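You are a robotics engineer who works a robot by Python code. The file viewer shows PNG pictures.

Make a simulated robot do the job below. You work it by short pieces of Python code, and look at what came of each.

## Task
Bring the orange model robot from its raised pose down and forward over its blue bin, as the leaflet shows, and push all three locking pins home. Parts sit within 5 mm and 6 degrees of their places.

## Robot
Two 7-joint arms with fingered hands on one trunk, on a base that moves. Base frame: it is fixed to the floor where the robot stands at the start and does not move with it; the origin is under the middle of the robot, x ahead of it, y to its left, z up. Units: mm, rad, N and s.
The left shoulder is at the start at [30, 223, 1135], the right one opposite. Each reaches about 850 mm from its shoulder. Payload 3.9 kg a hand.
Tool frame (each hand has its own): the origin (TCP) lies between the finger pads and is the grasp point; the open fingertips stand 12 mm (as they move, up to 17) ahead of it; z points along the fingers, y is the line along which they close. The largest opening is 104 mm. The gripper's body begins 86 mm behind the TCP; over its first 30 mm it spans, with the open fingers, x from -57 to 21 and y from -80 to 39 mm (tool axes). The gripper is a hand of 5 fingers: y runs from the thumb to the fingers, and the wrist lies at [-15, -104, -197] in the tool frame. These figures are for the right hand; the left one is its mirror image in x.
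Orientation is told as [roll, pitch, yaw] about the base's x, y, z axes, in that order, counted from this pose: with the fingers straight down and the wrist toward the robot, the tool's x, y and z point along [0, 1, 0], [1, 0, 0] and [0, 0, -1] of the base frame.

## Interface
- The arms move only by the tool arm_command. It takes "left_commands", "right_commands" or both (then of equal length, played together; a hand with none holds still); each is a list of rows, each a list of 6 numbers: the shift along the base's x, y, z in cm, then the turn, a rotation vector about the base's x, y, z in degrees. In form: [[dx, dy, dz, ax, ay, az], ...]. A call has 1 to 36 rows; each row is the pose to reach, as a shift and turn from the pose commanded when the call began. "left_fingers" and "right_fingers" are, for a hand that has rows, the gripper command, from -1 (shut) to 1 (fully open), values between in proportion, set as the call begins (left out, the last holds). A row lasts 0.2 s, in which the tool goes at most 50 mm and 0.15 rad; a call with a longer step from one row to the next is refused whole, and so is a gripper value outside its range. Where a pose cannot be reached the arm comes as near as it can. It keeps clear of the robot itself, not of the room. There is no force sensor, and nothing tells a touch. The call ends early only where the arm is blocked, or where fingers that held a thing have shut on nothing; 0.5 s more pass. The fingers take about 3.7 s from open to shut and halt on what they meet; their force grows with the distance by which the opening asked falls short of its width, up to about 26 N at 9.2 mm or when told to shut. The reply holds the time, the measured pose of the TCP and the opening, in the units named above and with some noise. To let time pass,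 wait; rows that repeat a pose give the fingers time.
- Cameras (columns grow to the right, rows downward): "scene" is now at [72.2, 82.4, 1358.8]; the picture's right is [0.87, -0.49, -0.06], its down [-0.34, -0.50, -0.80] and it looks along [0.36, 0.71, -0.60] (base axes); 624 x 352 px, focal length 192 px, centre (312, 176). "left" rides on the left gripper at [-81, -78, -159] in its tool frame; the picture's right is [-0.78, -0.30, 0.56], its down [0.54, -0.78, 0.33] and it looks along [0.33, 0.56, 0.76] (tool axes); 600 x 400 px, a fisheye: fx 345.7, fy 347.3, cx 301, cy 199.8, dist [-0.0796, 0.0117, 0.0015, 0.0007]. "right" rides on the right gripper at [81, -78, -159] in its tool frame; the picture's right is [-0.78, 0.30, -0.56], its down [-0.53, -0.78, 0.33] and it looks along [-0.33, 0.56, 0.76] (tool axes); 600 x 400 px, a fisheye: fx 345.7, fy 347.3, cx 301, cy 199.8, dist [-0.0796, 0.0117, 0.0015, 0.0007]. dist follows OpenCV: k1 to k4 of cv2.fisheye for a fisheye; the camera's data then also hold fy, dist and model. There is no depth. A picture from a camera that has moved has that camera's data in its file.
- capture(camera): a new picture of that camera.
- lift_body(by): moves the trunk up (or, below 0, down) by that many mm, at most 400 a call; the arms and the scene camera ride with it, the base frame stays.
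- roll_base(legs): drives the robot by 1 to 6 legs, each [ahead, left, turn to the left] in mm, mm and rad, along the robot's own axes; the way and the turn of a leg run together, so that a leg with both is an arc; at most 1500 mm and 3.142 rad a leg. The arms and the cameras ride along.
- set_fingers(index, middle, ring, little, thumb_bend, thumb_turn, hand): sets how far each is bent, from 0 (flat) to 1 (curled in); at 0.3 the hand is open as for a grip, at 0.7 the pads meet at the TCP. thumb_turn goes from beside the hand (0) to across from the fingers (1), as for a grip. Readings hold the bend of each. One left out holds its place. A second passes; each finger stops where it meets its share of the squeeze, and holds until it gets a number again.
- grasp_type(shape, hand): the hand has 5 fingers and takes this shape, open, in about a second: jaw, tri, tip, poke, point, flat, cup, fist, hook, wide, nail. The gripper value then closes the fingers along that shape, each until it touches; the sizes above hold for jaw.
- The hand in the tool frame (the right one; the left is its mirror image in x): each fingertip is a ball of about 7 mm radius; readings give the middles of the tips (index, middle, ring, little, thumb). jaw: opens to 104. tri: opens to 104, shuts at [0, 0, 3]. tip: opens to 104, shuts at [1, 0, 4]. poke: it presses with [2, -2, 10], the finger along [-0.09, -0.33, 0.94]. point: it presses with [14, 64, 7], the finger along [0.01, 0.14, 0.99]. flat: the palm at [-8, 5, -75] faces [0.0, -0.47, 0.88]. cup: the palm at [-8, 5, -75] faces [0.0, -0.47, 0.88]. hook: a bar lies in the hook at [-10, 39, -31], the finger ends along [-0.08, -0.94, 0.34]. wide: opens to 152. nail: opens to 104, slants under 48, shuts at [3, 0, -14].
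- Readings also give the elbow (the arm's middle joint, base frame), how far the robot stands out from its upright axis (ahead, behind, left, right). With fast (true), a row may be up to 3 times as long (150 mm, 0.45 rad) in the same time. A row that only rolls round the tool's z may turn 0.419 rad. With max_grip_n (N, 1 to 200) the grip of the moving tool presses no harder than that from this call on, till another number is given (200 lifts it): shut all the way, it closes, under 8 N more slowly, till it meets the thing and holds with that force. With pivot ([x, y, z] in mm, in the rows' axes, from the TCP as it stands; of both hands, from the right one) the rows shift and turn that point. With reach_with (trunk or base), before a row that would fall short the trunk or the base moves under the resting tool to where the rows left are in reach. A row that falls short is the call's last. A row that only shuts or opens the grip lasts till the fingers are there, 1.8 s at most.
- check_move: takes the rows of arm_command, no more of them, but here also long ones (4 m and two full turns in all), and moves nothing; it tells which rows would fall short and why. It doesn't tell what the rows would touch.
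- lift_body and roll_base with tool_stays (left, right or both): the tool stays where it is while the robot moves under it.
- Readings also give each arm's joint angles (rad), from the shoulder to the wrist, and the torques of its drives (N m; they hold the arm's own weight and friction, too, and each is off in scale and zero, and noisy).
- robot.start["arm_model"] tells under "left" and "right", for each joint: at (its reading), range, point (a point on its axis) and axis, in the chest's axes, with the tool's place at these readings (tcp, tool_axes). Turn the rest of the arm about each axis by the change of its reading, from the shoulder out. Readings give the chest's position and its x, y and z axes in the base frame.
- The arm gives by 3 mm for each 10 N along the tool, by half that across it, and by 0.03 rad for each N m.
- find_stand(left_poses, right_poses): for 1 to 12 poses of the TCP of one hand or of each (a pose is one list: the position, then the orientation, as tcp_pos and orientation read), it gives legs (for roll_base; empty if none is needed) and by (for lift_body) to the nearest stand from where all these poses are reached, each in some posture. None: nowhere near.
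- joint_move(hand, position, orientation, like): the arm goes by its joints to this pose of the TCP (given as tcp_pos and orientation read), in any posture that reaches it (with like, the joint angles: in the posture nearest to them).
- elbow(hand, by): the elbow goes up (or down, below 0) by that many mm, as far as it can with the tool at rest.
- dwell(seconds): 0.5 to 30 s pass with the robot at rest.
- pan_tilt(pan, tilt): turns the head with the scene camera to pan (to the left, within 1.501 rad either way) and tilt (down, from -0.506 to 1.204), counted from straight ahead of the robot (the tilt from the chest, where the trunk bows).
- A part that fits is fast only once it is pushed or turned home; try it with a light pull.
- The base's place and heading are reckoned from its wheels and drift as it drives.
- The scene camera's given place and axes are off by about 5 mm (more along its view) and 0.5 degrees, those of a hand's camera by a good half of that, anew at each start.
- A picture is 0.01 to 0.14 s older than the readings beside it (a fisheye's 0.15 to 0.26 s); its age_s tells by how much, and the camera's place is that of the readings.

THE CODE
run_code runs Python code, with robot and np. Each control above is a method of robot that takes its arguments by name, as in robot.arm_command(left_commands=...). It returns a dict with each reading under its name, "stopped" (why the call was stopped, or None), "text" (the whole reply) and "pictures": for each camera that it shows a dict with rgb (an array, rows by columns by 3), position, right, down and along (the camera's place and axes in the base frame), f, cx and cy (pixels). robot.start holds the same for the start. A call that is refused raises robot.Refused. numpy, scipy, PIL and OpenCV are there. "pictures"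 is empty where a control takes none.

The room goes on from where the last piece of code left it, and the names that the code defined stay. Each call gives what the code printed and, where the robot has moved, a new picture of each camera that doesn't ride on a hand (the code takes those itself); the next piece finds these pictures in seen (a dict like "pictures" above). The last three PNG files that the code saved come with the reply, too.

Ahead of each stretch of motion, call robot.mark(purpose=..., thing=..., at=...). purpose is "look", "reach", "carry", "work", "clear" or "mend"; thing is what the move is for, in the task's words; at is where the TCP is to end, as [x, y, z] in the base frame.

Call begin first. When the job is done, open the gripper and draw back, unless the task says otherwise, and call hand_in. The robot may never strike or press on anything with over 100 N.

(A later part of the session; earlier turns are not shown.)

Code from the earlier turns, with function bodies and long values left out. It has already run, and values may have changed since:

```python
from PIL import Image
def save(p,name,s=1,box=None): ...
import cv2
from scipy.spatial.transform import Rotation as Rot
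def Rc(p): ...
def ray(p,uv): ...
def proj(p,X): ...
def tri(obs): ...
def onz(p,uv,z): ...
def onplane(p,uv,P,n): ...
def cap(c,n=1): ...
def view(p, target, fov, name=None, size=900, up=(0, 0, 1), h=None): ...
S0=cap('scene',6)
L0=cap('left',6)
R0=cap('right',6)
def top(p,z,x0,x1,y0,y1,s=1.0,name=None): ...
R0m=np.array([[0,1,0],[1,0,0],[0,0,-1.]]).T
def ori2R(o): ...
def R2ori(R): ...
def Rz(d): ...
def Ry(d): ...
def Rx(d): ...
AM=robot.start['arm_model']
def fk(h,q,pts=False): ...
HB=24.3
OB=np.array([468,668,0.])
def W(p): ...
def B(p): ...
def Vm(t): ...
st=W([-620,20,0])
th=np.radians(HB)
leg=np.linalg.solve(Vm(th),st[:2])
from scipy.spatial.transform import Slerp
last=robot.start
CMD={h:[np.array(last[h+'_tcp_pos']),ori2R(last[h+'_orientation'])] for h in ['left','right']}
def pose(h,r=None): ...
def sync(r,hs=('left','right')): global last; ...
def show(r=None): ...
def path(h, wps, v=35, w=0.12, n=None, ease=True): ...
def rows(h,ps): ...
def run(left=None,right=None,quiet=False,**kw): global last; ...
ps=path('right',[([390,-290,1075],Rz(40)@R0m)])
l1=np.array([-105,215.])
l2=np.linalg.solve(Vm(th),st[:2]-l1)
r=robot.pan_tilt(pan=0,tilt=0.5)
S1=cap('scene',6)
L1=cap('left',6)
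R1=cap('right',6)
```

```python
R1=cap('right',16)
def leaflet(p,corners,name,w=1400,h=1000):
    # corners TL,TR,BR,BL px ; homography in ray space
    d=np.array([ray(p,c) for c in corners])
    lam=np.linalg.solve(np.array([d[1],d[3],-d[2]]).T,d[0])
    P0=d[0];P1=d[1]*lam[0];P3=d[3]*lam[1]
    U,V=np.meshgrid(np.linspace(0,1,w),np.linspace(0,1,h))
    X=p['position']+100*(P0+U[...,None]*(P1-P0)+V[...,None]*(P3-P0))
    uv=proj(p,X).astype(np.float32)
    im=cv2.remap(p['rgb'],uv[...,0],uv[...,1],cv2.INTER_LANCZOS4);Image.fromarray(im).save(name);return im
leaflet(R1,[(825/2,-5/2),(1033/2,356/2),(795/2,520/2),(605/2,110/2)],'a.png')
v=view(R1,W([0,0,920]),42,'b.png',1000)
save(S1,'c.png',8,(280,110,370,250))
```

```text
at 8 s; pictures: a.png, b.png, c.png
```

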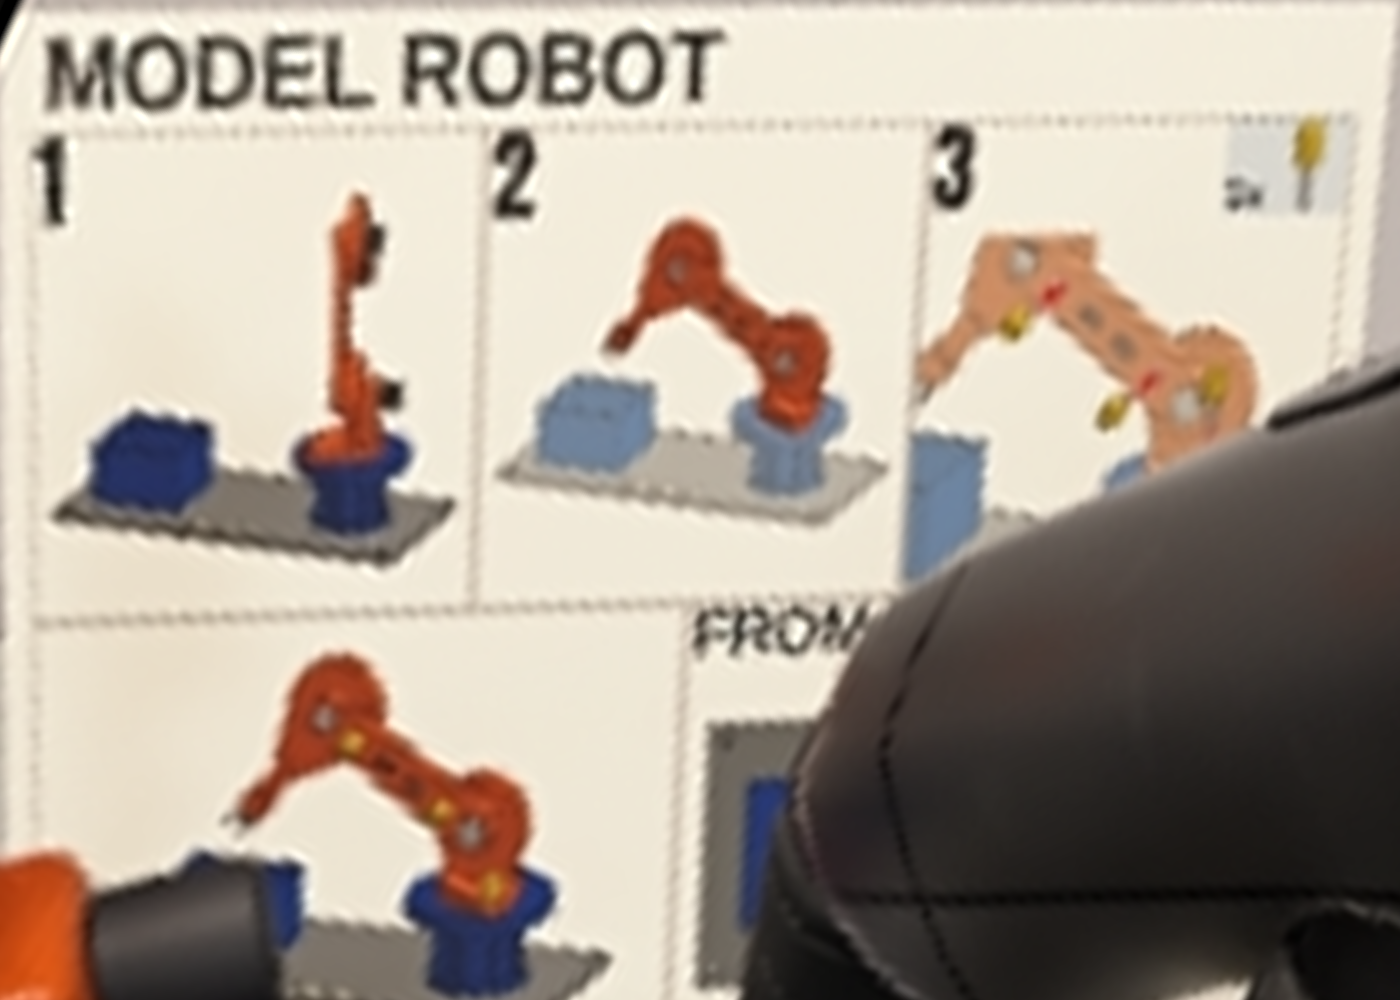

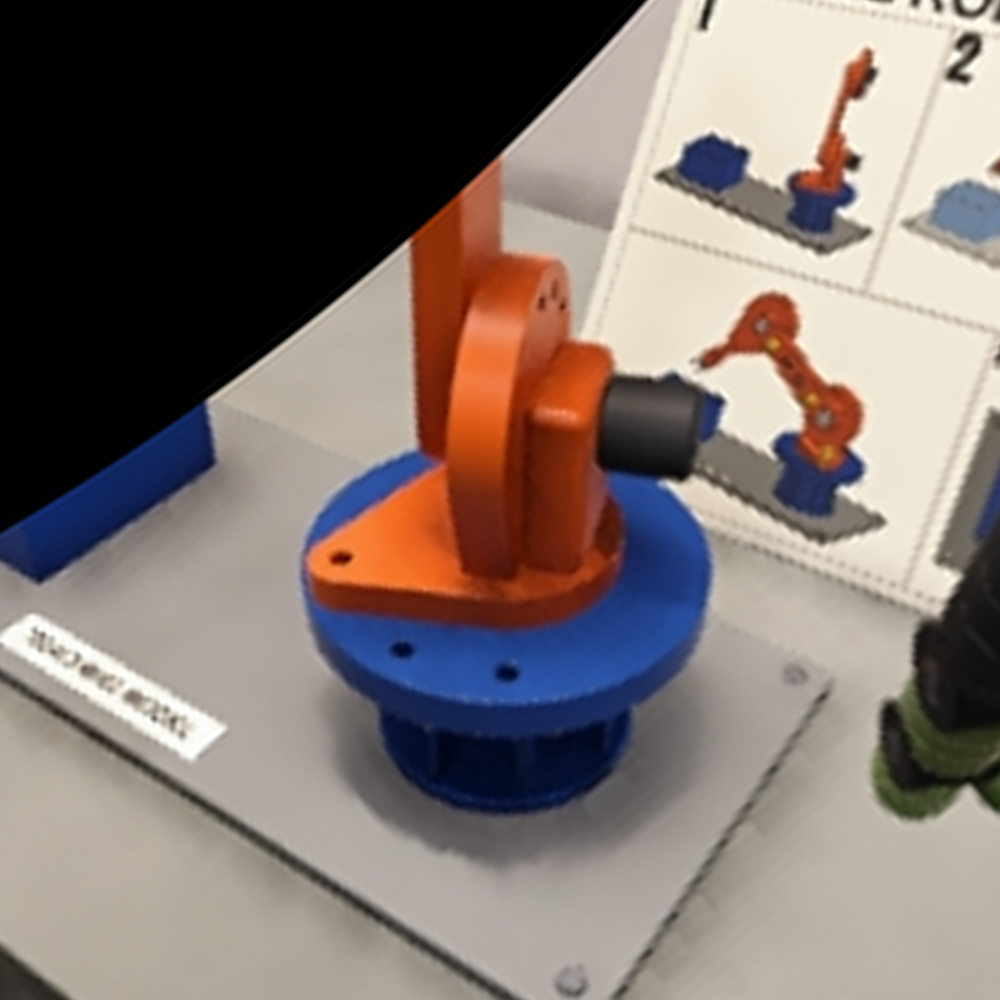

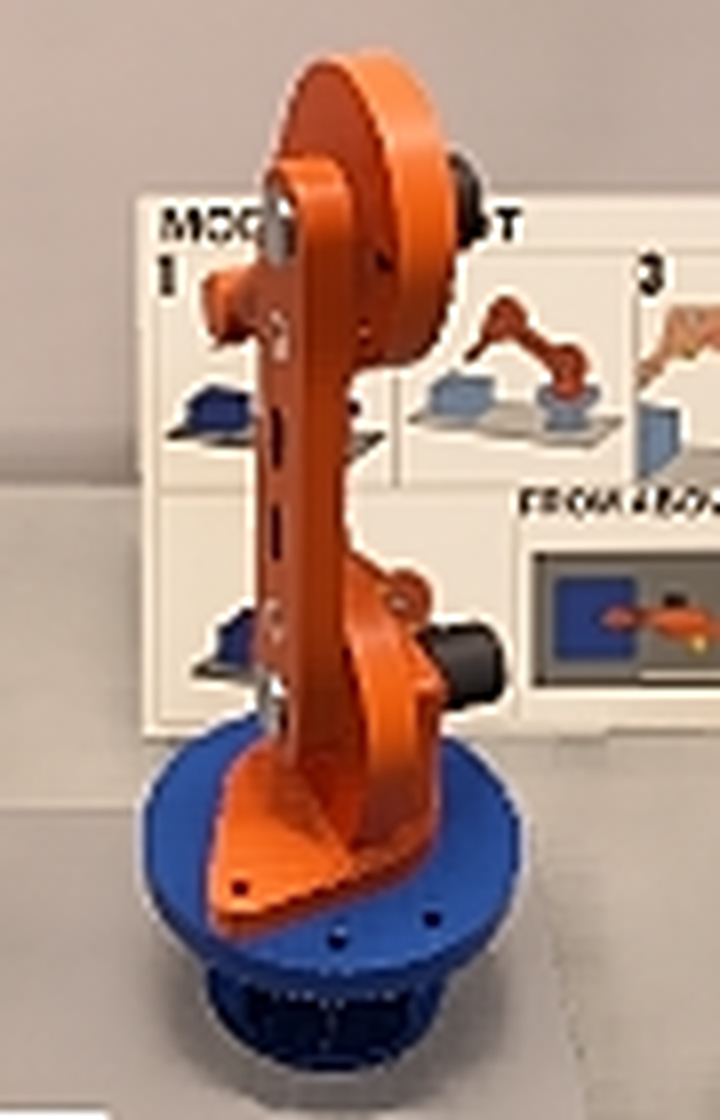

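```python
vR1=view(R1,W([0,0,920]),42,None,1000)
def s8(x,y): return (280+(x+.5)/8-.5,110+(y+.5)/8-.5)
def s4(x,y): return (170+(x+.5)/4-.5,60+(y+.5)/4-.5)
def h2(x,y): return ((x+.5)/2-.5,(y+.5)/2-.5)
def T(name,obs):
    X,e=tri(obs);print(name,np.round(B(X),1),e);return B(X)
T('tab',[(S1,s8(240,887)),(vR1,(341,557))])
T('h1',[(S1,s8(337,937)),(vR1,(402,650))])
T('h2',[(S1,s8(433,918)),(vR1,(507,672))])
T('plateFR',[(S1,s4(741,793)),(R1,h2(415,368))])
T('screwFR',[(S1,s4(722,775)),(R1,h2(428,343))])
T('plateFL',[(S1,s4(115,790)),(L1,h2(841,392))])
T('binFLtop',[(S1,s4(162,678)),(L1,h2(819,254))])
T('binFRtop',[(S1,s4(317,680)),(L1,h2(967,154))])
T('binBRtop',[(S1,s4(352,578)),(L1,h2(865,61))])
T('binBLtop',[(S1,s4(219,577)),(L1,h2(738,145))])
T('pin1',[(S1,s4(868,722)),(R1,h2(537,465))])
T('pin2',[(S1,s4(930,722)),(R1,h2(569,534))])
T('pin3',[(S1,s4(992,723)),(R1,h2(602,602))])
for n,uv in dict(a=(415,368),b=(625,308)).items(): print(n,B(onz(R1,h2(*uv),812)))
for n,uv in dict(a=(841,392),b=(718,191)).items(): print(n,B(onz(L1,h2(*uv),812)))
print(B(S1['position']),B(R1['position']),B(L1['position']))
print(robot.capture(camera='right')['pictures']['right']['position'],robot.capture(camera='right')['pictures']['right']['position'])
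```

```text
tab [-57.1  33.6 915.5] [array([0.1, 0.6]), array([ 1.7, -4.7])]
h1 [-68.9  -5.3 898.6] [array([0.1, 0.9]), array([ 2.5, -7.5])]
h2 [-57.  -44.3 898.6] [array([0.1, 0.6]), array([ 1.5, -4.7])]
plateFR [-110.2 -115.8  798.6] [array([0.3, 0.8]), array([ 1.4, -1.2])]
screwFR [ -95.3 -101.8  802.7] [array([0.2, 0.5]), array([ 0.9, -0.7])]
plateFL [-122.4  388.1  818. ] [array([-0.3,  0.5]), array([-0.3, -1.2])]
binFLtop [-73.1 351.3 892.3] [array([-0.2,  0.4]), array([-0.5, -1. ])]
binFRtop [-71.2 228.6 888.6] [array([-0.1,  0.4]), array([-0.5, -1. ])]
binBRtop [ 48.6 229.2 891. ] [array([-0.1,  0.5]), array([-0.7, -1.1])]
binBLtop [ 44.  350.3 895.8] [array([-0.1,  0.5]), array([-0.7, -1. ])]
pin1 [ -81.5 -217.9  851.7] [array([0.3, 0.8]), array([ 1.5, -1.2])]
pin2 [ -81.4 -268.5  851.7] [array([0.4, 0.9]), array([ 1.6, -1.3])]
pin3 [ -79.4 -320.7  848.7] [array([0.4, 0.8]), array([ 1.4, -1.3])]
a [-119.807 -120.607  812.   ]
b [  93.398 -119.856  812.   ]
a [-121.3    388.904  812.   ]
b [ 98.116 385.807 812.   ]
[-496.179   24.012 1366.4  ] [-334.939 -238.059 1237.6  ] [-323.41   367.771 1236.4  ]
[ 260.7  313.2 1237.6] [ 260.7  313.2 1237.6]
at 8 s; pictures: none, as the robot has not moved
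```

```python
from scipy.optimize import least_squares
def chest(r=None):
    r=r or last
    return np.array(r['chest position']),np.array(r['chest axes']).T
QN={'left':np.array([.5,.7,0,1.6,1.0,-.8,0]),'right':np.array([.5,.7,0,1.6,1.0,-.8,0])}
def ik(h,X,R,q0=None,ch=None,qn=None,wn=1.0):
    c,C=ch or chest()
    Xc=C.T@(np.array(X)-c);Rc_=C.T@R
    lo,hi=np.array(AM[h]['range']).T
    q0=QN[h] if q0 is None else np.array(q0)
    qn=q0 if qn is None else qn
    def f(q):
        x,T_=fk(h,q)
        return np.r_[x-Xc,300*Rot.from_matrix(T_@Rc_.T).as_rotvec(),wn*(q-qn)]
    s=least_squares(f,np.clip(q0,lo+.06,hi-.06),bounds=(lo+.05,hi-.05))
    x,T_,P,A=fk(h,s.x,True)
    return s.x,np.linalg.norm(s.fun[:6]),B(P@C.T+c)
def WR(R): return Rz(HB)@R
def Rzy(z,y):
    z=np.array(z,float);z/=np.linalg.norm(z);y=np.array(y,float);y-=z*(y@z);y/=np.linalg.norm(y)
    return np.array([np.cross(y,z),y,z]).T
for h in AM:
    X,T_=fk(h,last[h+'_joint angles']);c,C=chest();print(C@X+c-last[h+'_tcp_pos'])
def Lgr(yaw,sh,pit,d,tilt):
    # yaw 0 = goal ; pit = forearm pitch below horizontal
    X=np.array([0,200*np.sin(np.radians(sh))+d*np.cos(np.radians(pit)),965+200*np.cos(np.radians(sh))-d*np.sin(np.radians(pit))])
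    return Rz(yaw)@X,Rz(yaw)@Rx(-(pit-tilt))@R0m
for du,dv in [(0,0),(80,0),(110,0)]:
    c,C=chest();ch=(c+Rz(HB)@[du,dv,0],C);print('---',du,dv)
    for tilt in (15,30):
        q=None
        for a in [(-70,0,10),(-35,20,25),(0,50,45)]:
            X,R=Lgr(*a,115,tilt);q,e,P=ik('left',W(X),WR(R),q,ch);print('L',tilt,a,q.round(2),round(e,1),P[3].round(),P[5].round())
    for nm,X,R in [('pin',[-85,-220,850],Rz(45)@R0m),('base',[-55,-40,940],Rz(45)@R0m),('sh',[-45,35,994],Rzy([1,0,0],[0,1,1])),('sh',[-100,35,994],Rzy([1,0,0],[0,1,1])),('el',[-45,119,1065],Rzy([1,0,0],[0,1,1])),('sh',[-45,35,994],Rzy([1,0,0],[0,1,0])),('el',[-45,119,1065],Rzy([1,0,0],[0,1,0]))]:
        q,e,P=ik('right',W(X),WR(R),None,ch);print('R',nm,q.round(2),round(e,1),P[3].round(),P[5].round())
```

```text
[ 1.814 -2.734  2.01 ]
[ 0.979 -1.962  0.588]
--- 0 0
L 15 (-70, 0, 10) [ 1.88 -0.15 -0.19  0.13  0.74 -1.41 -1.  ] 52.8 [-279.  193. 1233.] [   7.  146. 1323.]
L 15 (-35, 20, 25) [ 1.83 -0.   -0.14  0.13  0.62 -1.38 -0.5 ] 14.9 [-270.  243. 1217.] [  24.  241. 1291.]
L 15 (0, 50, 45) [ 1.7   0.22 -0.32  0.08  0.92 -1.36 -0.13] 109.0 [-269.  313. 1173.] [  25.  380. 1195.]
L 30 (-70, 0, 10) [ 1.9  -0.18 -0.29  0.13  0.73 -1.29 -1.09] 17.4 [-282.  181. 1235.] [   1.  122. 1328.]
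L 30 (-35, 20, 25) [ 1.87 -0.06 -0.37  0.08  0.64 -1.29 -0.55] 5.3 [-275.  218. 1229.] [  18.  199. 1304.]
L 30 (0, 50, 45) [ 1.75  0.14 -0.59  0.08  0.89 -1.35 -0.07] 113.2 [-266.  280. 1189.] [  31.  320. 1228.]
R pin [ 0.71  0.69 -0.41  1.65  1.1  -1.37 -0.35] 0.0 [-414. -402.  939.] [-148. -304. 1047.]
R base [ 1.04  0.3  -0.61  1.57  0.87 -1.55 -0.03] 0.0 [-314. -286.  971.] [-118. -124. 1137.]
R sh [ 0.3  -0.03 -0.45  1.78  0.09  0.   -0.91] 0.0 [-492. -181.  821.] [-242.  -49.  931.]
R sh [ 0.15 -0.04 -0.48  1.96  0.03 -0.04 -0.93] 0.0 [-543. -180.  810.] [-297.  -49.  931.]
R el [ 0.39 -0.31 -0.48  1.74 -0.14 -0.16 -0.89] 0.0 [-471.  -91.  848.] [-242.   35. 1002.]
R sh [ 0.69  0.36 -0.83  1.94  0.   -0.6  -0.9 ] 0.0 [-393. -303.  889.] [-242.  -69. 1009.]
R el [ 0.92  0.15 -0.94  1.86 -0.04 -0.82 -0.82] 0.0 [-332. -232.  929.] [-242.   15. 1080.]
--- 80 0
L 15 (-70, 0, 10) [ 1.78 -0.1  -0.4   0.47  0.94 -1.63 -0.8 ] 0.0 [-188.  207. 1198.] [  69.  136. 1343.]
L 15 (-35, 20, 25) [ 1.47  0.13 -0.28  1.    0.8  -1.76 -0.15] 0.0 [-185.  283. 1099.] [  42.  241. 1296.]
L 15 (0, 50, 45) [ 0.85  0.19  0.16  1.82  0.63 -1.93  0.38] 0.0 [-268.  310.  923.] [-104.  346. 1175.]
L 30 (-70, 0, 10) [ 1.62  0.02 -0.58  0.95  0.94 -1.58 -0.68] 0.0 [-180.  242. 1145.] [  21.  119. 1335.]
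L 30 (-35, 20, 25) [ 1.46  0.19 -0.5   1.17  0.78 -1.71 -0.12] 0.0 [-187.  299. 1097.] [  12.  200. 1302.]
L 30 (0, 50, 45) [ 0.92  0.35 -0.12  1.85  0.62 -1.92  0.46] 0.0 [-264.  355.  947.] [-104.  300. 1199.]
R pin [ 0.5   0.86 -0.34  1.97  1.15 -1.33 -0.2 ] 0.0 [-396. -444.  942.] [-148. -304. 1047.]
R base [ 0.94  0.39 -0.63  1.92  0.89 -1.64  0.17] 0.0 [-260. -315.  949.] [-118. -124. 1137.]
R sh [ 0.07 -0.04 -0.5   2.03  0.01 -0.04 -0.94] 0.0 [-487. -180.  808.] [-242.  -49.  931.]
R sh [-0.09 -0.03 -0.55  2.17 -0.03 -0.04 -0.99] 0.0 [-542. -181.  809.] [-297.  -49.  931.]
R el [ 0.17 -0.32 -0.61  1.99 -0.27 -0.22 -0.88] 0.0 [-460.  -88.  830.] [-242.   35. 1002.]
R sh [ 0.53  0.39 -0.86  2.21 -0.14 -0.75 -0.88] 0.0 [-356. -310.  864.] [-242.  -69. 1009.]
R el [ 0.83  0.15 -1.02  2.11 -0.16 -1.03 -0.78] 0.0 [-271. -232.  907.] [-242.   15. 1080.]
--- 110 0
L 15 (-70, 0, 10) [ 1.65 -0.01 -0.49  0.81  1.04 -1.72 -0.62] 0.0 [-151.  234. 1158.] [  69.  136. 1343.]
L 15 (-35, 20, 25) [ 1.41  0.2  -0.35  1.19  0.91 -1.8  -0.03] 0.0 [-161.  306. 1080.] [  42.  241. 1296.]
L 15 (0, 50, 45) [ 0.79  0.28  0.12  1.94  0.75 -1.93  0.49] 0.0 [-256.  338.  913.] [-104.  346. 1175.]
L 30 (-70, 0, 10) [ 1.57  0.07 -0.61  1.14  0.98 -1.64 -0.57] 0.0 [-151.  259. 1129.] [  21.  119. 1335.]
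L 30 (-35, 20, 25) [ 1.42  0.24 -0.52  1.34  0.82 -1.77 -0.03] 0.0 [-162.  315. 1083.] [  12.  200. 1302.]
L 30 (0, 50, 45) [ 0.88  0.39 -0.12  1.97  0.68 -1.96  0.53] 0.0 [-247.  370.  940.] [-104.  300. 1199.]
R pin [ 0.4   0.92 -0.3   2.08  1.16 -1.29 -0.15] 0.0 [-390. -459.  950.] [-148. -304. 1047.]
R base [ 0.9   0.42 -0.63  2.04  0.89 -1.68  0.24] 0.0 [-239. -323.  943.] [-118. -124. 1137.]
R sh [-0.02 -0.03 -0.52  2.11 -0.01 -0.04 -0.97] 0.0 [-486. -180.  808.] [-242.  -49.  931.]
R sh [-0.19 -0.02 -0.58  2.24 -0.05 -0.02 -1.03] 0.0 [-543. -183.  814.] [-297.  -49.  931.]
R el [ 0.08 -0.32 -0.66  2.07 -0.32 -0.23 -0.9 ] 0.0 [-458.  -88.  828.] [-242.   35. 1002.]
R sh [ 0.47  0.39 -0.88  2.29 -0.19 -0.8  -0.88] 0.0 [-343. -311.  855.] [-242.  -69. 1009.]
R el [ 0.81  0.14 -1.06  2.2  -0.21 -1.11 -0.77] 0.0 [-248. -229.  900.] [-242.   15. 1080.]
at 8 s; pictures: none, as the robot has not moved
```

```python
CAMT={}
for h,p in (('left',L1),('right',R1)):
    X,R=pose(h);CAMT[h]=(R.T@(p['position']-X),Rc(p)@R);print(h,CAMT[h])
def simcam(h,X,R):
    p=dict(L1);t,M=CAMT[h];p['position']=X+R@t;p['right'],p['down'],p['along']=M@R.T;return p
def mpts(yaw,sh,pit):
    e=np.array([0,200*np.sin(np.radians(sh)),965+200*np.cos(np.radians(sh))]);f=np.array([0,np.cos(np.radians(pit)),-np.sin(np.radians(pit))])
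    return {k:Rz(yaw)@np.array(v) for k,v in dict(base=[0,0,902],sh=[0,0,965],el=e,top=e+[0,0,55],tip=e+190*f).items()}
for X,R in [([-40,250,1150],Rz(-60)@Ry(-35)@R0m),([0,240,1130],Rz(-55)@Ry(-35)@R0m),([30,220,1130],Rz(-55)@Ry(-30)@R0m),([50,220,1130],Rz(-50)@Ry(-35)@R0m)]:
    p=simcam('left',W(X),WR(R));print(X,B(p['position']).round(),{k:(2*proj(p,W(v))).round() for k,v in mpts(-70,0,10).items()})
```

```text
left (array([ -80.993,  -78.201, -159.56 ]), array([[-0.775, -0.297,  0.558],
       [ 0.536, -0.776,  0.332],
       [ 0.334,  0.556,  0.761]]))
right (array([  79.671,  -76.88 , -161.395]), array([[-0.776,  0.297, -0.557],
       [-0.535, -0.777,  0.331],
       [-0.334,  0.555,  0.762]]))
[-40, 250, 1150] [-188.  344. 1236.] {'base': array([941., 482.]), 'sh': array([908., 421.]), 'el': array([746., 172.]), 'top': array([687.,  96.]), 'tip': array([547., 369.])}
[0, 240, 1130] [-156.  321. 1216.] {'base': array([1005.,  457.]), 'sh': array([974., 388.]), 'el': array([805., 101.]), 'top': array([739.,  17.]), 'tip': array([581., 316.])}
[30, 220, 1130] [-121.  294. 1229.] {'base': array([1022.,  441.]), 'sh': array([995., 372.]), 'el': array([825.,  65.]), 'top': array([753., -30.]), 'tip': array([572., 298.])}
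[50, 220, 1130] [-112.  287. 1216.] {'base': array([1093.,  470.]), 'sh': array([1069.,  394.]), 'el': array([905.,  59.]), 'top': array([830., -42.]), 'tip': array([639., 293.])}
at 8 s; pictures: none, as the robot has not moved
```

```python
def fl(a): return [float(x) for x in a]
X=W([-215,-235,990]);R=WR(Rz(45)@R0m)
q,e,P=ik('right',X,R);print(q,e,P[3])
robot.mark(purpose='reach',thing='locking pins',at=fl(X))
try:
    r=robot.joint_move(hand='right',position=fl(X),orientation=fl(R2ori(R)),like=fl(q));sync(r);show()
except robot.Refused as ex: print('refused',ex)
ps=path('left',[(W([-110,255,1170]),WR(Rz(-52)@Ry(-35)@R0m))])
print(robot.check_move(left_commands=rows('left',ps))['text'])
```

```text
[ 0.715  1.023 -0.212  2.16   1.442 -1.572  0.005] 0.004964720433310337 [-462.977 -478.415 1007.033]
t 13.0 stopped None base [-104.7, 436.8, 0.435] chest [-112.0, 431.3, 1138.3]
left B [-245.8  449.  1076.4] rpyB [-0.1  0.1  0.4] w 103.5 q [ 0.48  1.24  0.34  2.09  1.34 -1.81  0.4 ] elbB [-535.  562. 1054.]
right B [-215.6 -232.7  989.2] rpyB [-0.2 -0.1 45.1] w 103.9 q [ 0.72  1.08 -0.25  2.16  1.47 -1.51  0.  ] elbB [-470. -484. 1021.]
every row is in reach
left fingertips at the last pose, as now bent (base frame): [[304.0, 826.0, 1202.0], [313.0, 840.0, 1202.0], [320.0, 856.0, 1205.0], [315.0, 876.0, 1219.0], [222.0, 876.0, 1135.0]]
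at 13 s; pictures: scene
```

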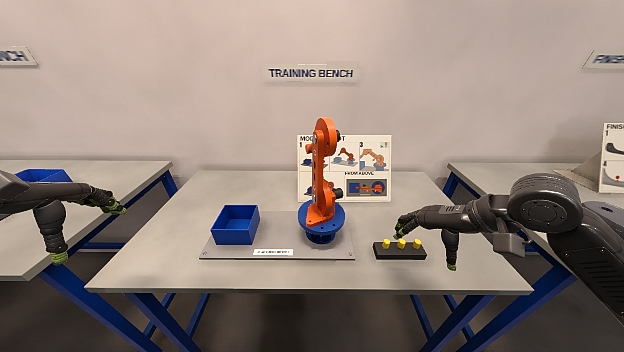

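```python
robot.mark(purpose='reach',thing='orange model robot',at=fl(ps[-1][0]))
r=run(left=ps)
S2=cap('scene',8);L2=cap('left',10);R2=cap('right',10)
save(L2,'b.png',2);save(R2,'c.png',2)
```

```text
t 16.2 stopped None base [-104.7, 436.8, 0.435] chest [-111.4, 431.4, 1137.8]
left B [-110.6  253.7 1167.4] rpyB [ -0.1 -35.  -51.7] w 103.5 q [ 1.06  0.82 -0.16  1.78  1.62 -1.33 -0.25] elbB [-389.  481. 1028.]
right B [-214.3 -234.   988.8] rpyB [ 0.2  0.3 45.1] w 103.9 q [ 0.73  1.07 -0.25  2.15  1.47 -1.52  0.  ] elbB [-471. -482. 1020.]
at 16 s; pictures: scene, b.png, c.png
```

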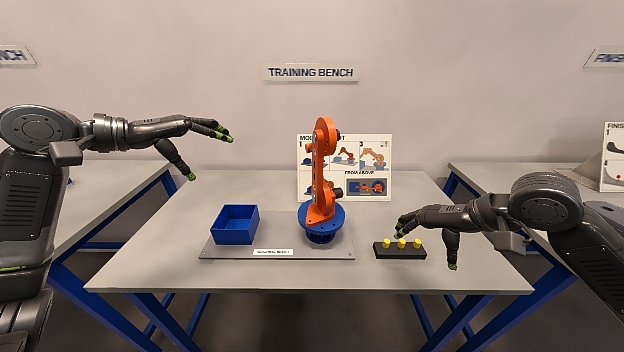

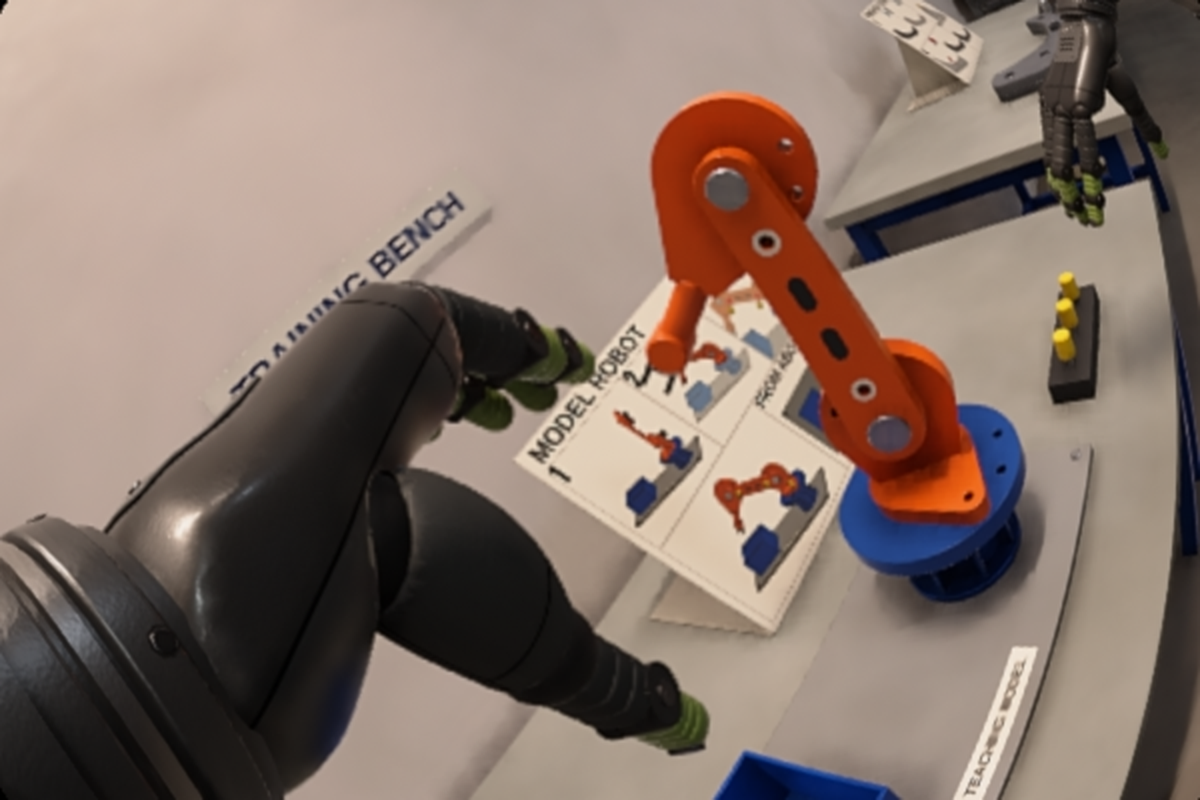

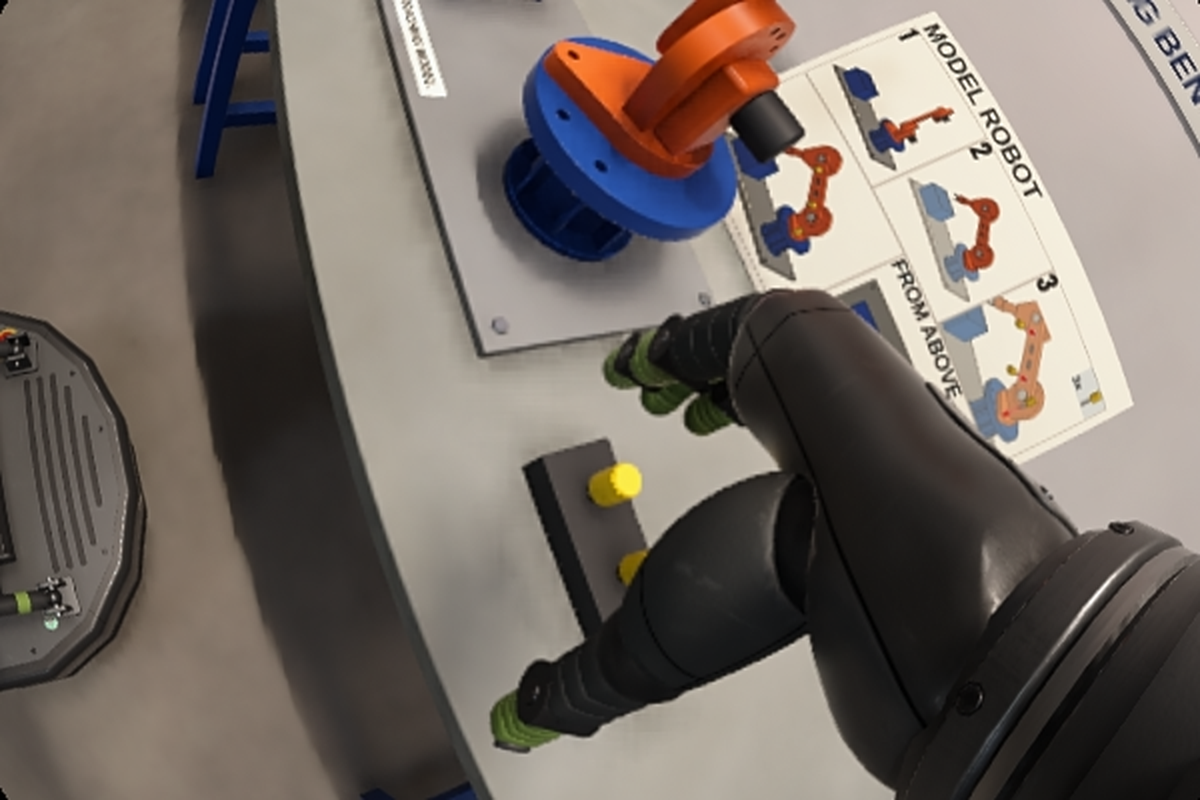

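```python
robot.mark(purpose='reach',thing='orange model robot',at=fl(W([-25,255,1168])))
r=robot.roll_base(legs=[[85,0,0]]);sync(r);show()
S3=cap('scene',8);L3=cap('left',10);R3=cap('right',10)
vL2=view(L2,W([40,15,1060]),56,'a.png',1100)
vL3=view(L3,W([40,15,1060]),60,'b.png',1100)
save(R3,'c.png',2)
```

```text
t 18.0 stopped None base [-30.0, 472.5, 0.429] chest [-38.7, 465.5, 1138.2]
left B [ -30.8  253.8 1169.3] rpyB [ -0.1 -35.2 -51.9] w 103.5 q [ 1.06  0.82 -0.16  1.79  1.62 -1.33 -0.25] elbB [-310.  481. 1030.]
right B [-133.1 -234.5  989.5] rpyB [ 0.1  0.2 45.1] w 103.9 q [ 0.73  1.07 -0.25  2.15  1.47 -1.52  0.  ] elbB [-389. -483. 1019.]
at 18 s; pictures: scene, a.png, b.png, c.png
```

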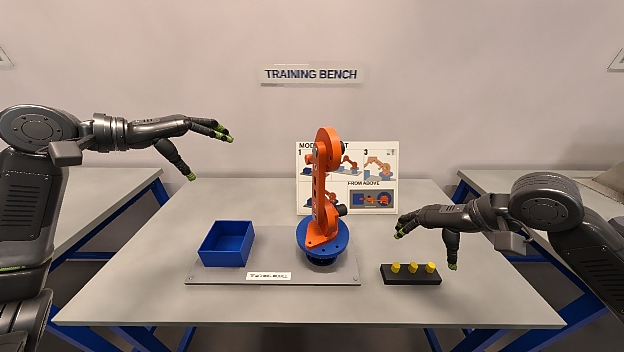

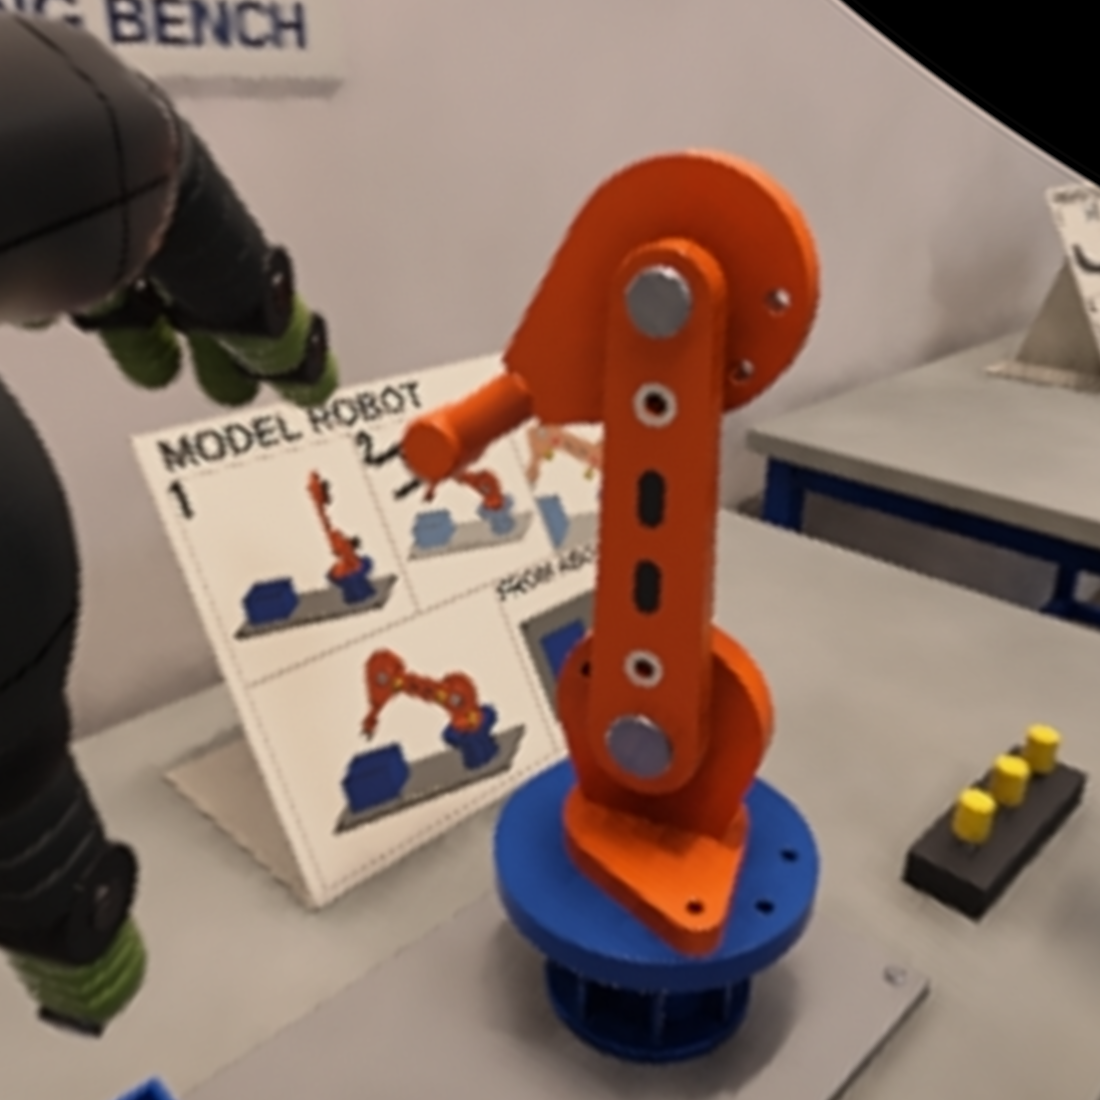

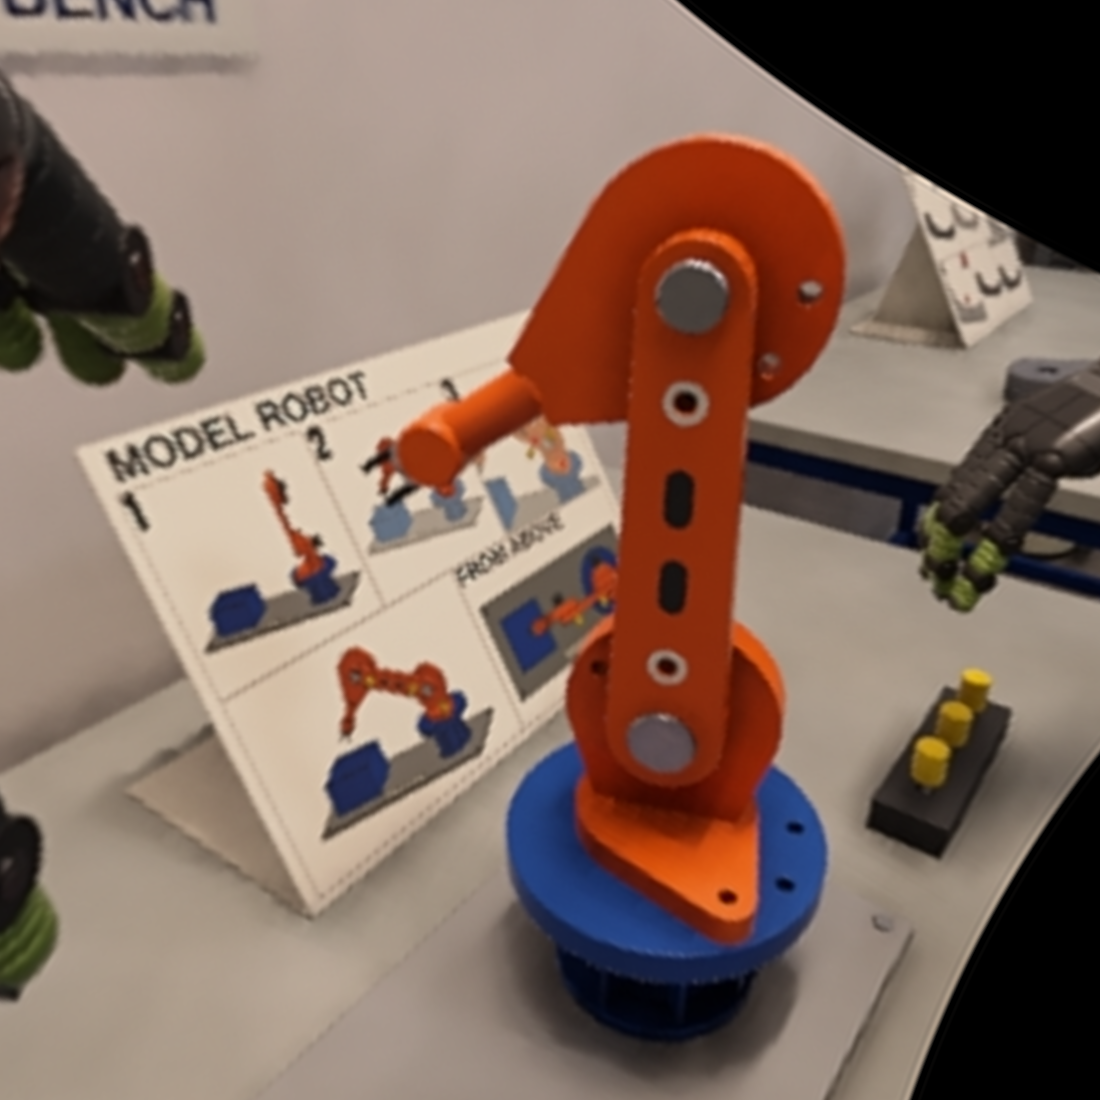

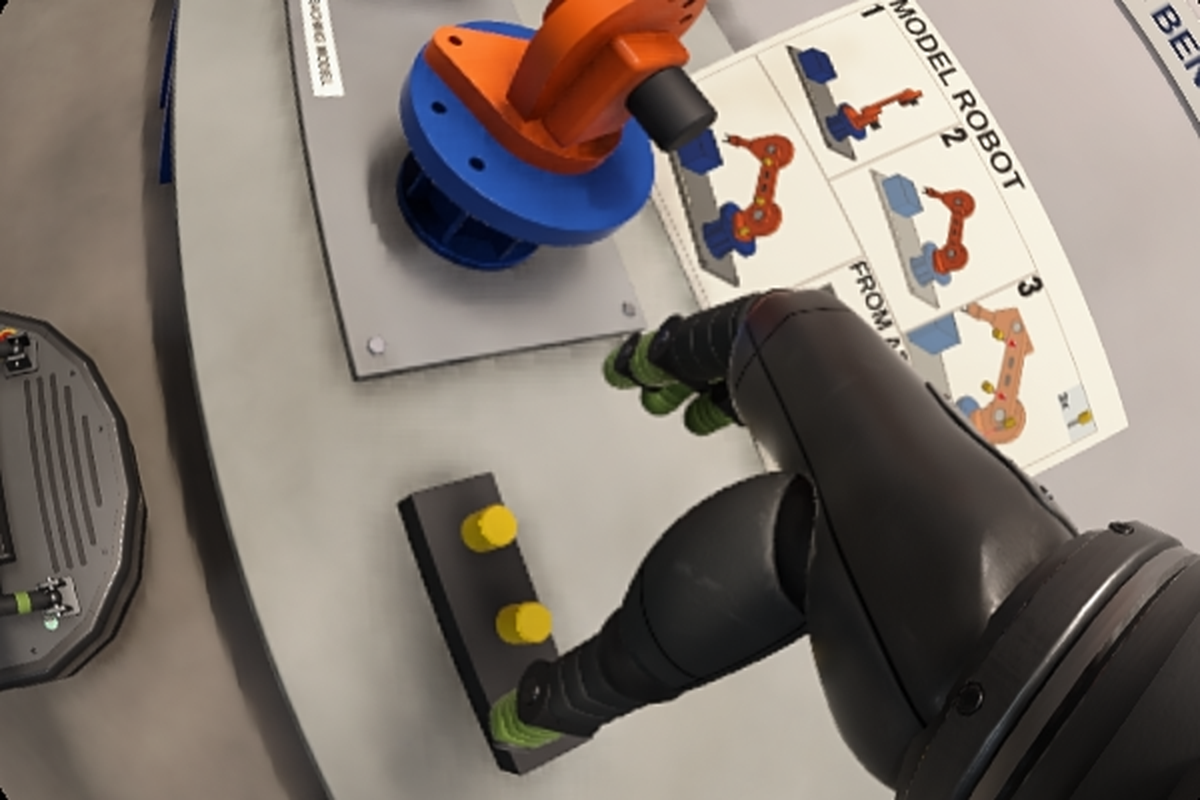

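```python
IM={'S0':(S0,'scene',0),'L0':(L0,'left',0),'R0':(R0,'right',0),'S1':(S1,'scene',1),'L1':(L1,'left',1),'R1':(R1,'right',1),'L2':(L2,'left',1),'R2':(R2,'right',1),'S3':(S3,'scene',2),'L3':(L3,'left',2),'R3':(R3,'right',2)}
def back(v,p,uv): return tuple(proj(p,v['position']+100*ray(v,uv)))
def corr(p,m,d=np.zeros(3),e=np.zeros(6)):
    q=dict(p);M=Rc(p);U,_,Vt=np.linalg.svd(M);M=U@Vt
    pos=p['position']+M.T@(m[:3]+e[:3]);M=Rot.from_rotvec(m[3:]+e[3:]).as_matrix()@M
    D=Rz(np.degrees(d[2]));pos=D@(pos-OB)+OB+[d[0],d[1],0];M=M@D.T
    q['position']=pos;q['right'],q['down'],q['along']=M;return q
b2=lambda *uv:back(vL2,L2,uv); b3=lambda *uv:back(vL3,L3,uv); b1=lambda *uv:back(vR1,R1,uv)
OBS={
'tab':dict(S1=s8(240,887),R1=b1(341,557),L2=b2(695,907),L3=b3(728,897),R2=h2(573,54),R3=h2(455,40),L0=h2(437,704)),
'h1':dict(S1=s8(337,937),R1=b1(402,650),L2=b2(765,906),L3=b3(785,884),R2=h2(563,115),R3=h2(438,107)),
'h2':dict(S1=s8(433,918),R1=b1(507,672),L2=b2(789,855),L3=b3(795,828),R2=h2(600,166),R3=h2(476,163)),
'scFR':dict(S1=s4(722,775),R1=h2(428,343),L2=b2(896,974),L3=b3(883,921),R2=h2(501,325),R3=h2(377,345),L0=h2(677,617)),
'scBR':dict(R1=h2(612,294),R2=h2(706,298),R3=h2(629,309),L0=h2(531,463)),
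'plFR':dict(S1=s4(741,793),R1=h2(415,368),R2=h2(481,355),R3=h2(356,378),L2=b2(928,984),L3=b3(912,929),L0=h2(709,614)),
'plFL':dict(S1=s4(115,790),L1=h2(841,392)),
'bFL':dict(S1=s4(162,678),L1=h2(819,254)),'bFR':dict(S1=s4(317,680),L1=h2(967,154)),'bBR':dict(S1=s4(352,578),L1=h2(865,61),L2=h2(746,751)),'bBL':dict(S1=s4(219,577),L1=h2(738,145)),
'pin1':dict(S1=s4(868,722),R1=h2(537,465),R2=h2(625,480),R3=h2(497,523),L2=b2(976,802),L3=b3(932,749),L0=h2(742,453)),
'pin2':dict(S1=s4(930,722),R1=h2(569,534),R3=h2(533,622),L2=b2(1012,766),L3=b3(955,712),L0=h2(790,387),R0=h2(38,214)),
'pin3':dict(S1=s4(992,723),R1=h2(602,602),L2=b2(1044,734),L3=b3(977,678),L0=h2(834,322),R0=h2(100,224)),
'capE':dict(L2=b2(657,302),L3=b3(691,299),S1=s8(272,222)),
'capS':dict(L2=b2(638,749),L3=b3(660,746),S1=s8(268,708)),
'ringE':dict(L2=b2(655,405),L3=b3(685,403),S1=s8(280,336)),
'ringS':dict(L2=b2(643,667),L3=b3(666,666),S1=s8(275,620)),
'wr':dict(L2=b2(428,451),L3=b3(425,457),S1=s8(213,310)),
'lfTL':dict(L2=b2(132,437),L3=b3(76,449),R2=h2(935,11),S1=s8(139,195),L0=h2(145,412)),
'lfTR':dict(R1=h2(1033,356),R2=h2(1133,405),R3=h2(1128,426),S1=s4(886,298),L0=h2(374,33)),
}
cams=['scene','left','right'];ims=list(IM);names=list(OBS)
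X0=np.array([tri([(IM[k][0],uv) for k,uv in OBS[n].items()])[0] for n in names])
sm=np.array([[4,4,7,.007,.007,.007],[2.5,2.5,3.5,.004,.004,.004],[2.5,2.5,3.5,.004,.004,.004]]);se=np.array([.5,.5,.5,.0015,.0015,.0015]);sd=np.array([[10,10,.015],[4,4,.006]])
def unpack(x):
    m=x[:18].reshape(3,6)*sm;d=np.r_[x[18:24].reshape(2,3)*sd,np.zeros((1,3))];e=x[24:24+6*len(ims)].reshape(-1,6)*se
    return m,d,e,x[24+6*len(ims):].reshape(-1,3)
def res(x):
    m,d,e,X=unpack(x);P={k:corr(IM[k][0],m[cams.index(IM[k][1])],d[IM[k][2]],e[i]) for i,k in enumerate(ims)}
    o=[(proj(P[k],X[i])-uv)/.4 for i,n in enumerate(names) for k,uv in OBS[n].items()]
    return np.r_[np.ravel(o),x[:24+6*len(ims)]]
s=least_squares(res,np.r_[np.zeros(24+6*len(ims)),X0.ravel()],loss='soft_l1',f_scale=2)
m,d,e,X=unpack(s.x);print(m,d,e,np.sqrt(np.mean(s.fun**2)))
PT={n:B(X[i]) for i,n in enumerate(names)}
for n in PT: print(n,PT[n].round(1))
PC={k:corr(IM[k][0],m[cams.index(IM[k][1])],d[IM[k][2]],e[i]) for i,k in enumerate(ims)}
m_ba,d_ba,e_ba=m,d,e
```

```text
[[ 1.608  0.784 -7.918  0.002 -0.002  0.003]
 [ 1.125  0.585 -0.304  0.006  0.005  0.003]
 [ 0.596  0.048 -4.094  0.001  0.    -0.001]] [[-2.164 -7.559  0.007]
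 [-2.218 -2.624  0.   ]
 [ 0.     0.     0.   ]] [[-0.    -0.    -0.    -0.    -0.    -0.   ]
 [-0.159 -0.115 -0.175 -0.     0.001  0.   ]
 [-0.024  0.063  0.019  0.     0.     0.   ]
 [ 0.025  0.012 -0.035  0.    -0.     0.   ]
 [-0.124 -0.074  0.042 -0.     0.001  0.   ]
 [-0.098  0.058 -0.4   -0.     0.001 -0.   ]
 [ 0.661  0.083  0.219  0.    -0.001 -0.   ]
 [ 0.153 -0.393  0.236 -0.001 -0.001  0.   ]
 [-0.     0.     0.    -0.     0.     0.   ]
 [-0.233  0.13  -0.09   0.001 -0.     0.   ]
 [-0.006  0.255  0.051  0.001  0.    -0.   ]] 0.5307093064595936
tab [-67.4  28.4 920.9]
h1 [-79.4 -10.4 904.1]
h2 [-67.2 -48.8 904. ]
scFR [-107.1 -106.   813.3]
scBR [  80.5 -106.   816.4]
plFR [-120.9 -119.9  804.2]
plFL [-124.2  390.4  808.2]
bFL [-74.3 352.7 885.2]
bFR [-71.3 228.  880.7]
bBR [ 50.8 229.5 882. ]
bBL [ 45.6 352.5 887.4]
pin1 [ -91.8 -221.1  857.3]
pin2 [ -92.1 -271.6  857.8]
pin3 [ -91.8 -322.1  858.4]
capE [ -22.5   18.5 1180.1]
capS [-21.9  17.8 977.3]
ringE [ -21.2   15.4 1139.5]
ringS [ -21.    15.6 1019.4]
wr [  92.7   42.2 1099. ]
lfTL [ 313.8   90.2 1066.1]
lfTR [ 317.8 -329.6 1065.8]
at 18 s; pictures: none, as the robot has not moved
```

```python
from PIL import ImageDraw
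def rect(p,O,ex,ey,x0,x1,y0,y1,s=3,name=None,grid=10,gain=1):
    # plane through O (B frame); picture right=ex, up=ey
    xs=np.arange(x0,x1,1/s);ys=np.arange(y1,y0,-1/s);U,V=np.meshgrid(xs,ys)
    uv=proj(p,W(np.array(O)+U[...,None]*np.array(ex)+V[...,None]*np.array(ey))).astype(np.float32)
    im=cv2.remap(p['rgb'],uv[...,0],uv[...,1],cv2.INTER_LANCZOS4)
    im=Image.fromarray(np.clip(im*float(gain),0,255).astype(np.uint8))
    if grid:
        D=ImageDraw.Draw(im)
        for x in range(int(np.ceil(x0/grid))*grid,int(x1),grid):
            D.text(((x-x0)*s,0),str(x),fill=(0,255,255))
            for y in range(int(np.ceil(y0/grid))*grid,int(y1),grid):
                a,b=(x-x0)*s,(y1-y)*s;D.rectangle([a-.5,b-.5,a+.5,b+.5],fill=(0,255,255))
        for y in range(int(np.ceil(y0/grid))*grid,int(y1),grid): D.text((0,(y1-y)*s-5),str(y),fill=(0,255,255))
    if name: im.save(name)
    return im
f0=Rz(18)@[1,0,0];n0=Rz(108)@[1,0,0]
rect(PC['L3'],np.array([-13,-9,1180])+10*n0,-f0,[0,0,1],-170,70,-130,70,5,'a.png')
rect(PC['L3'],np.array([-13,-9,978])+10*n0,-f0,[0,0,1],-80,80,-80,80,6,'b.png')
rect(PC['R3'],np.array([-13,-9,904]),[0,-1,0],[1,0,0],-100,100,-100,100,5,'c.png');
```

```text
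at 18 s; pictures: a.png, b.png, c.png
```

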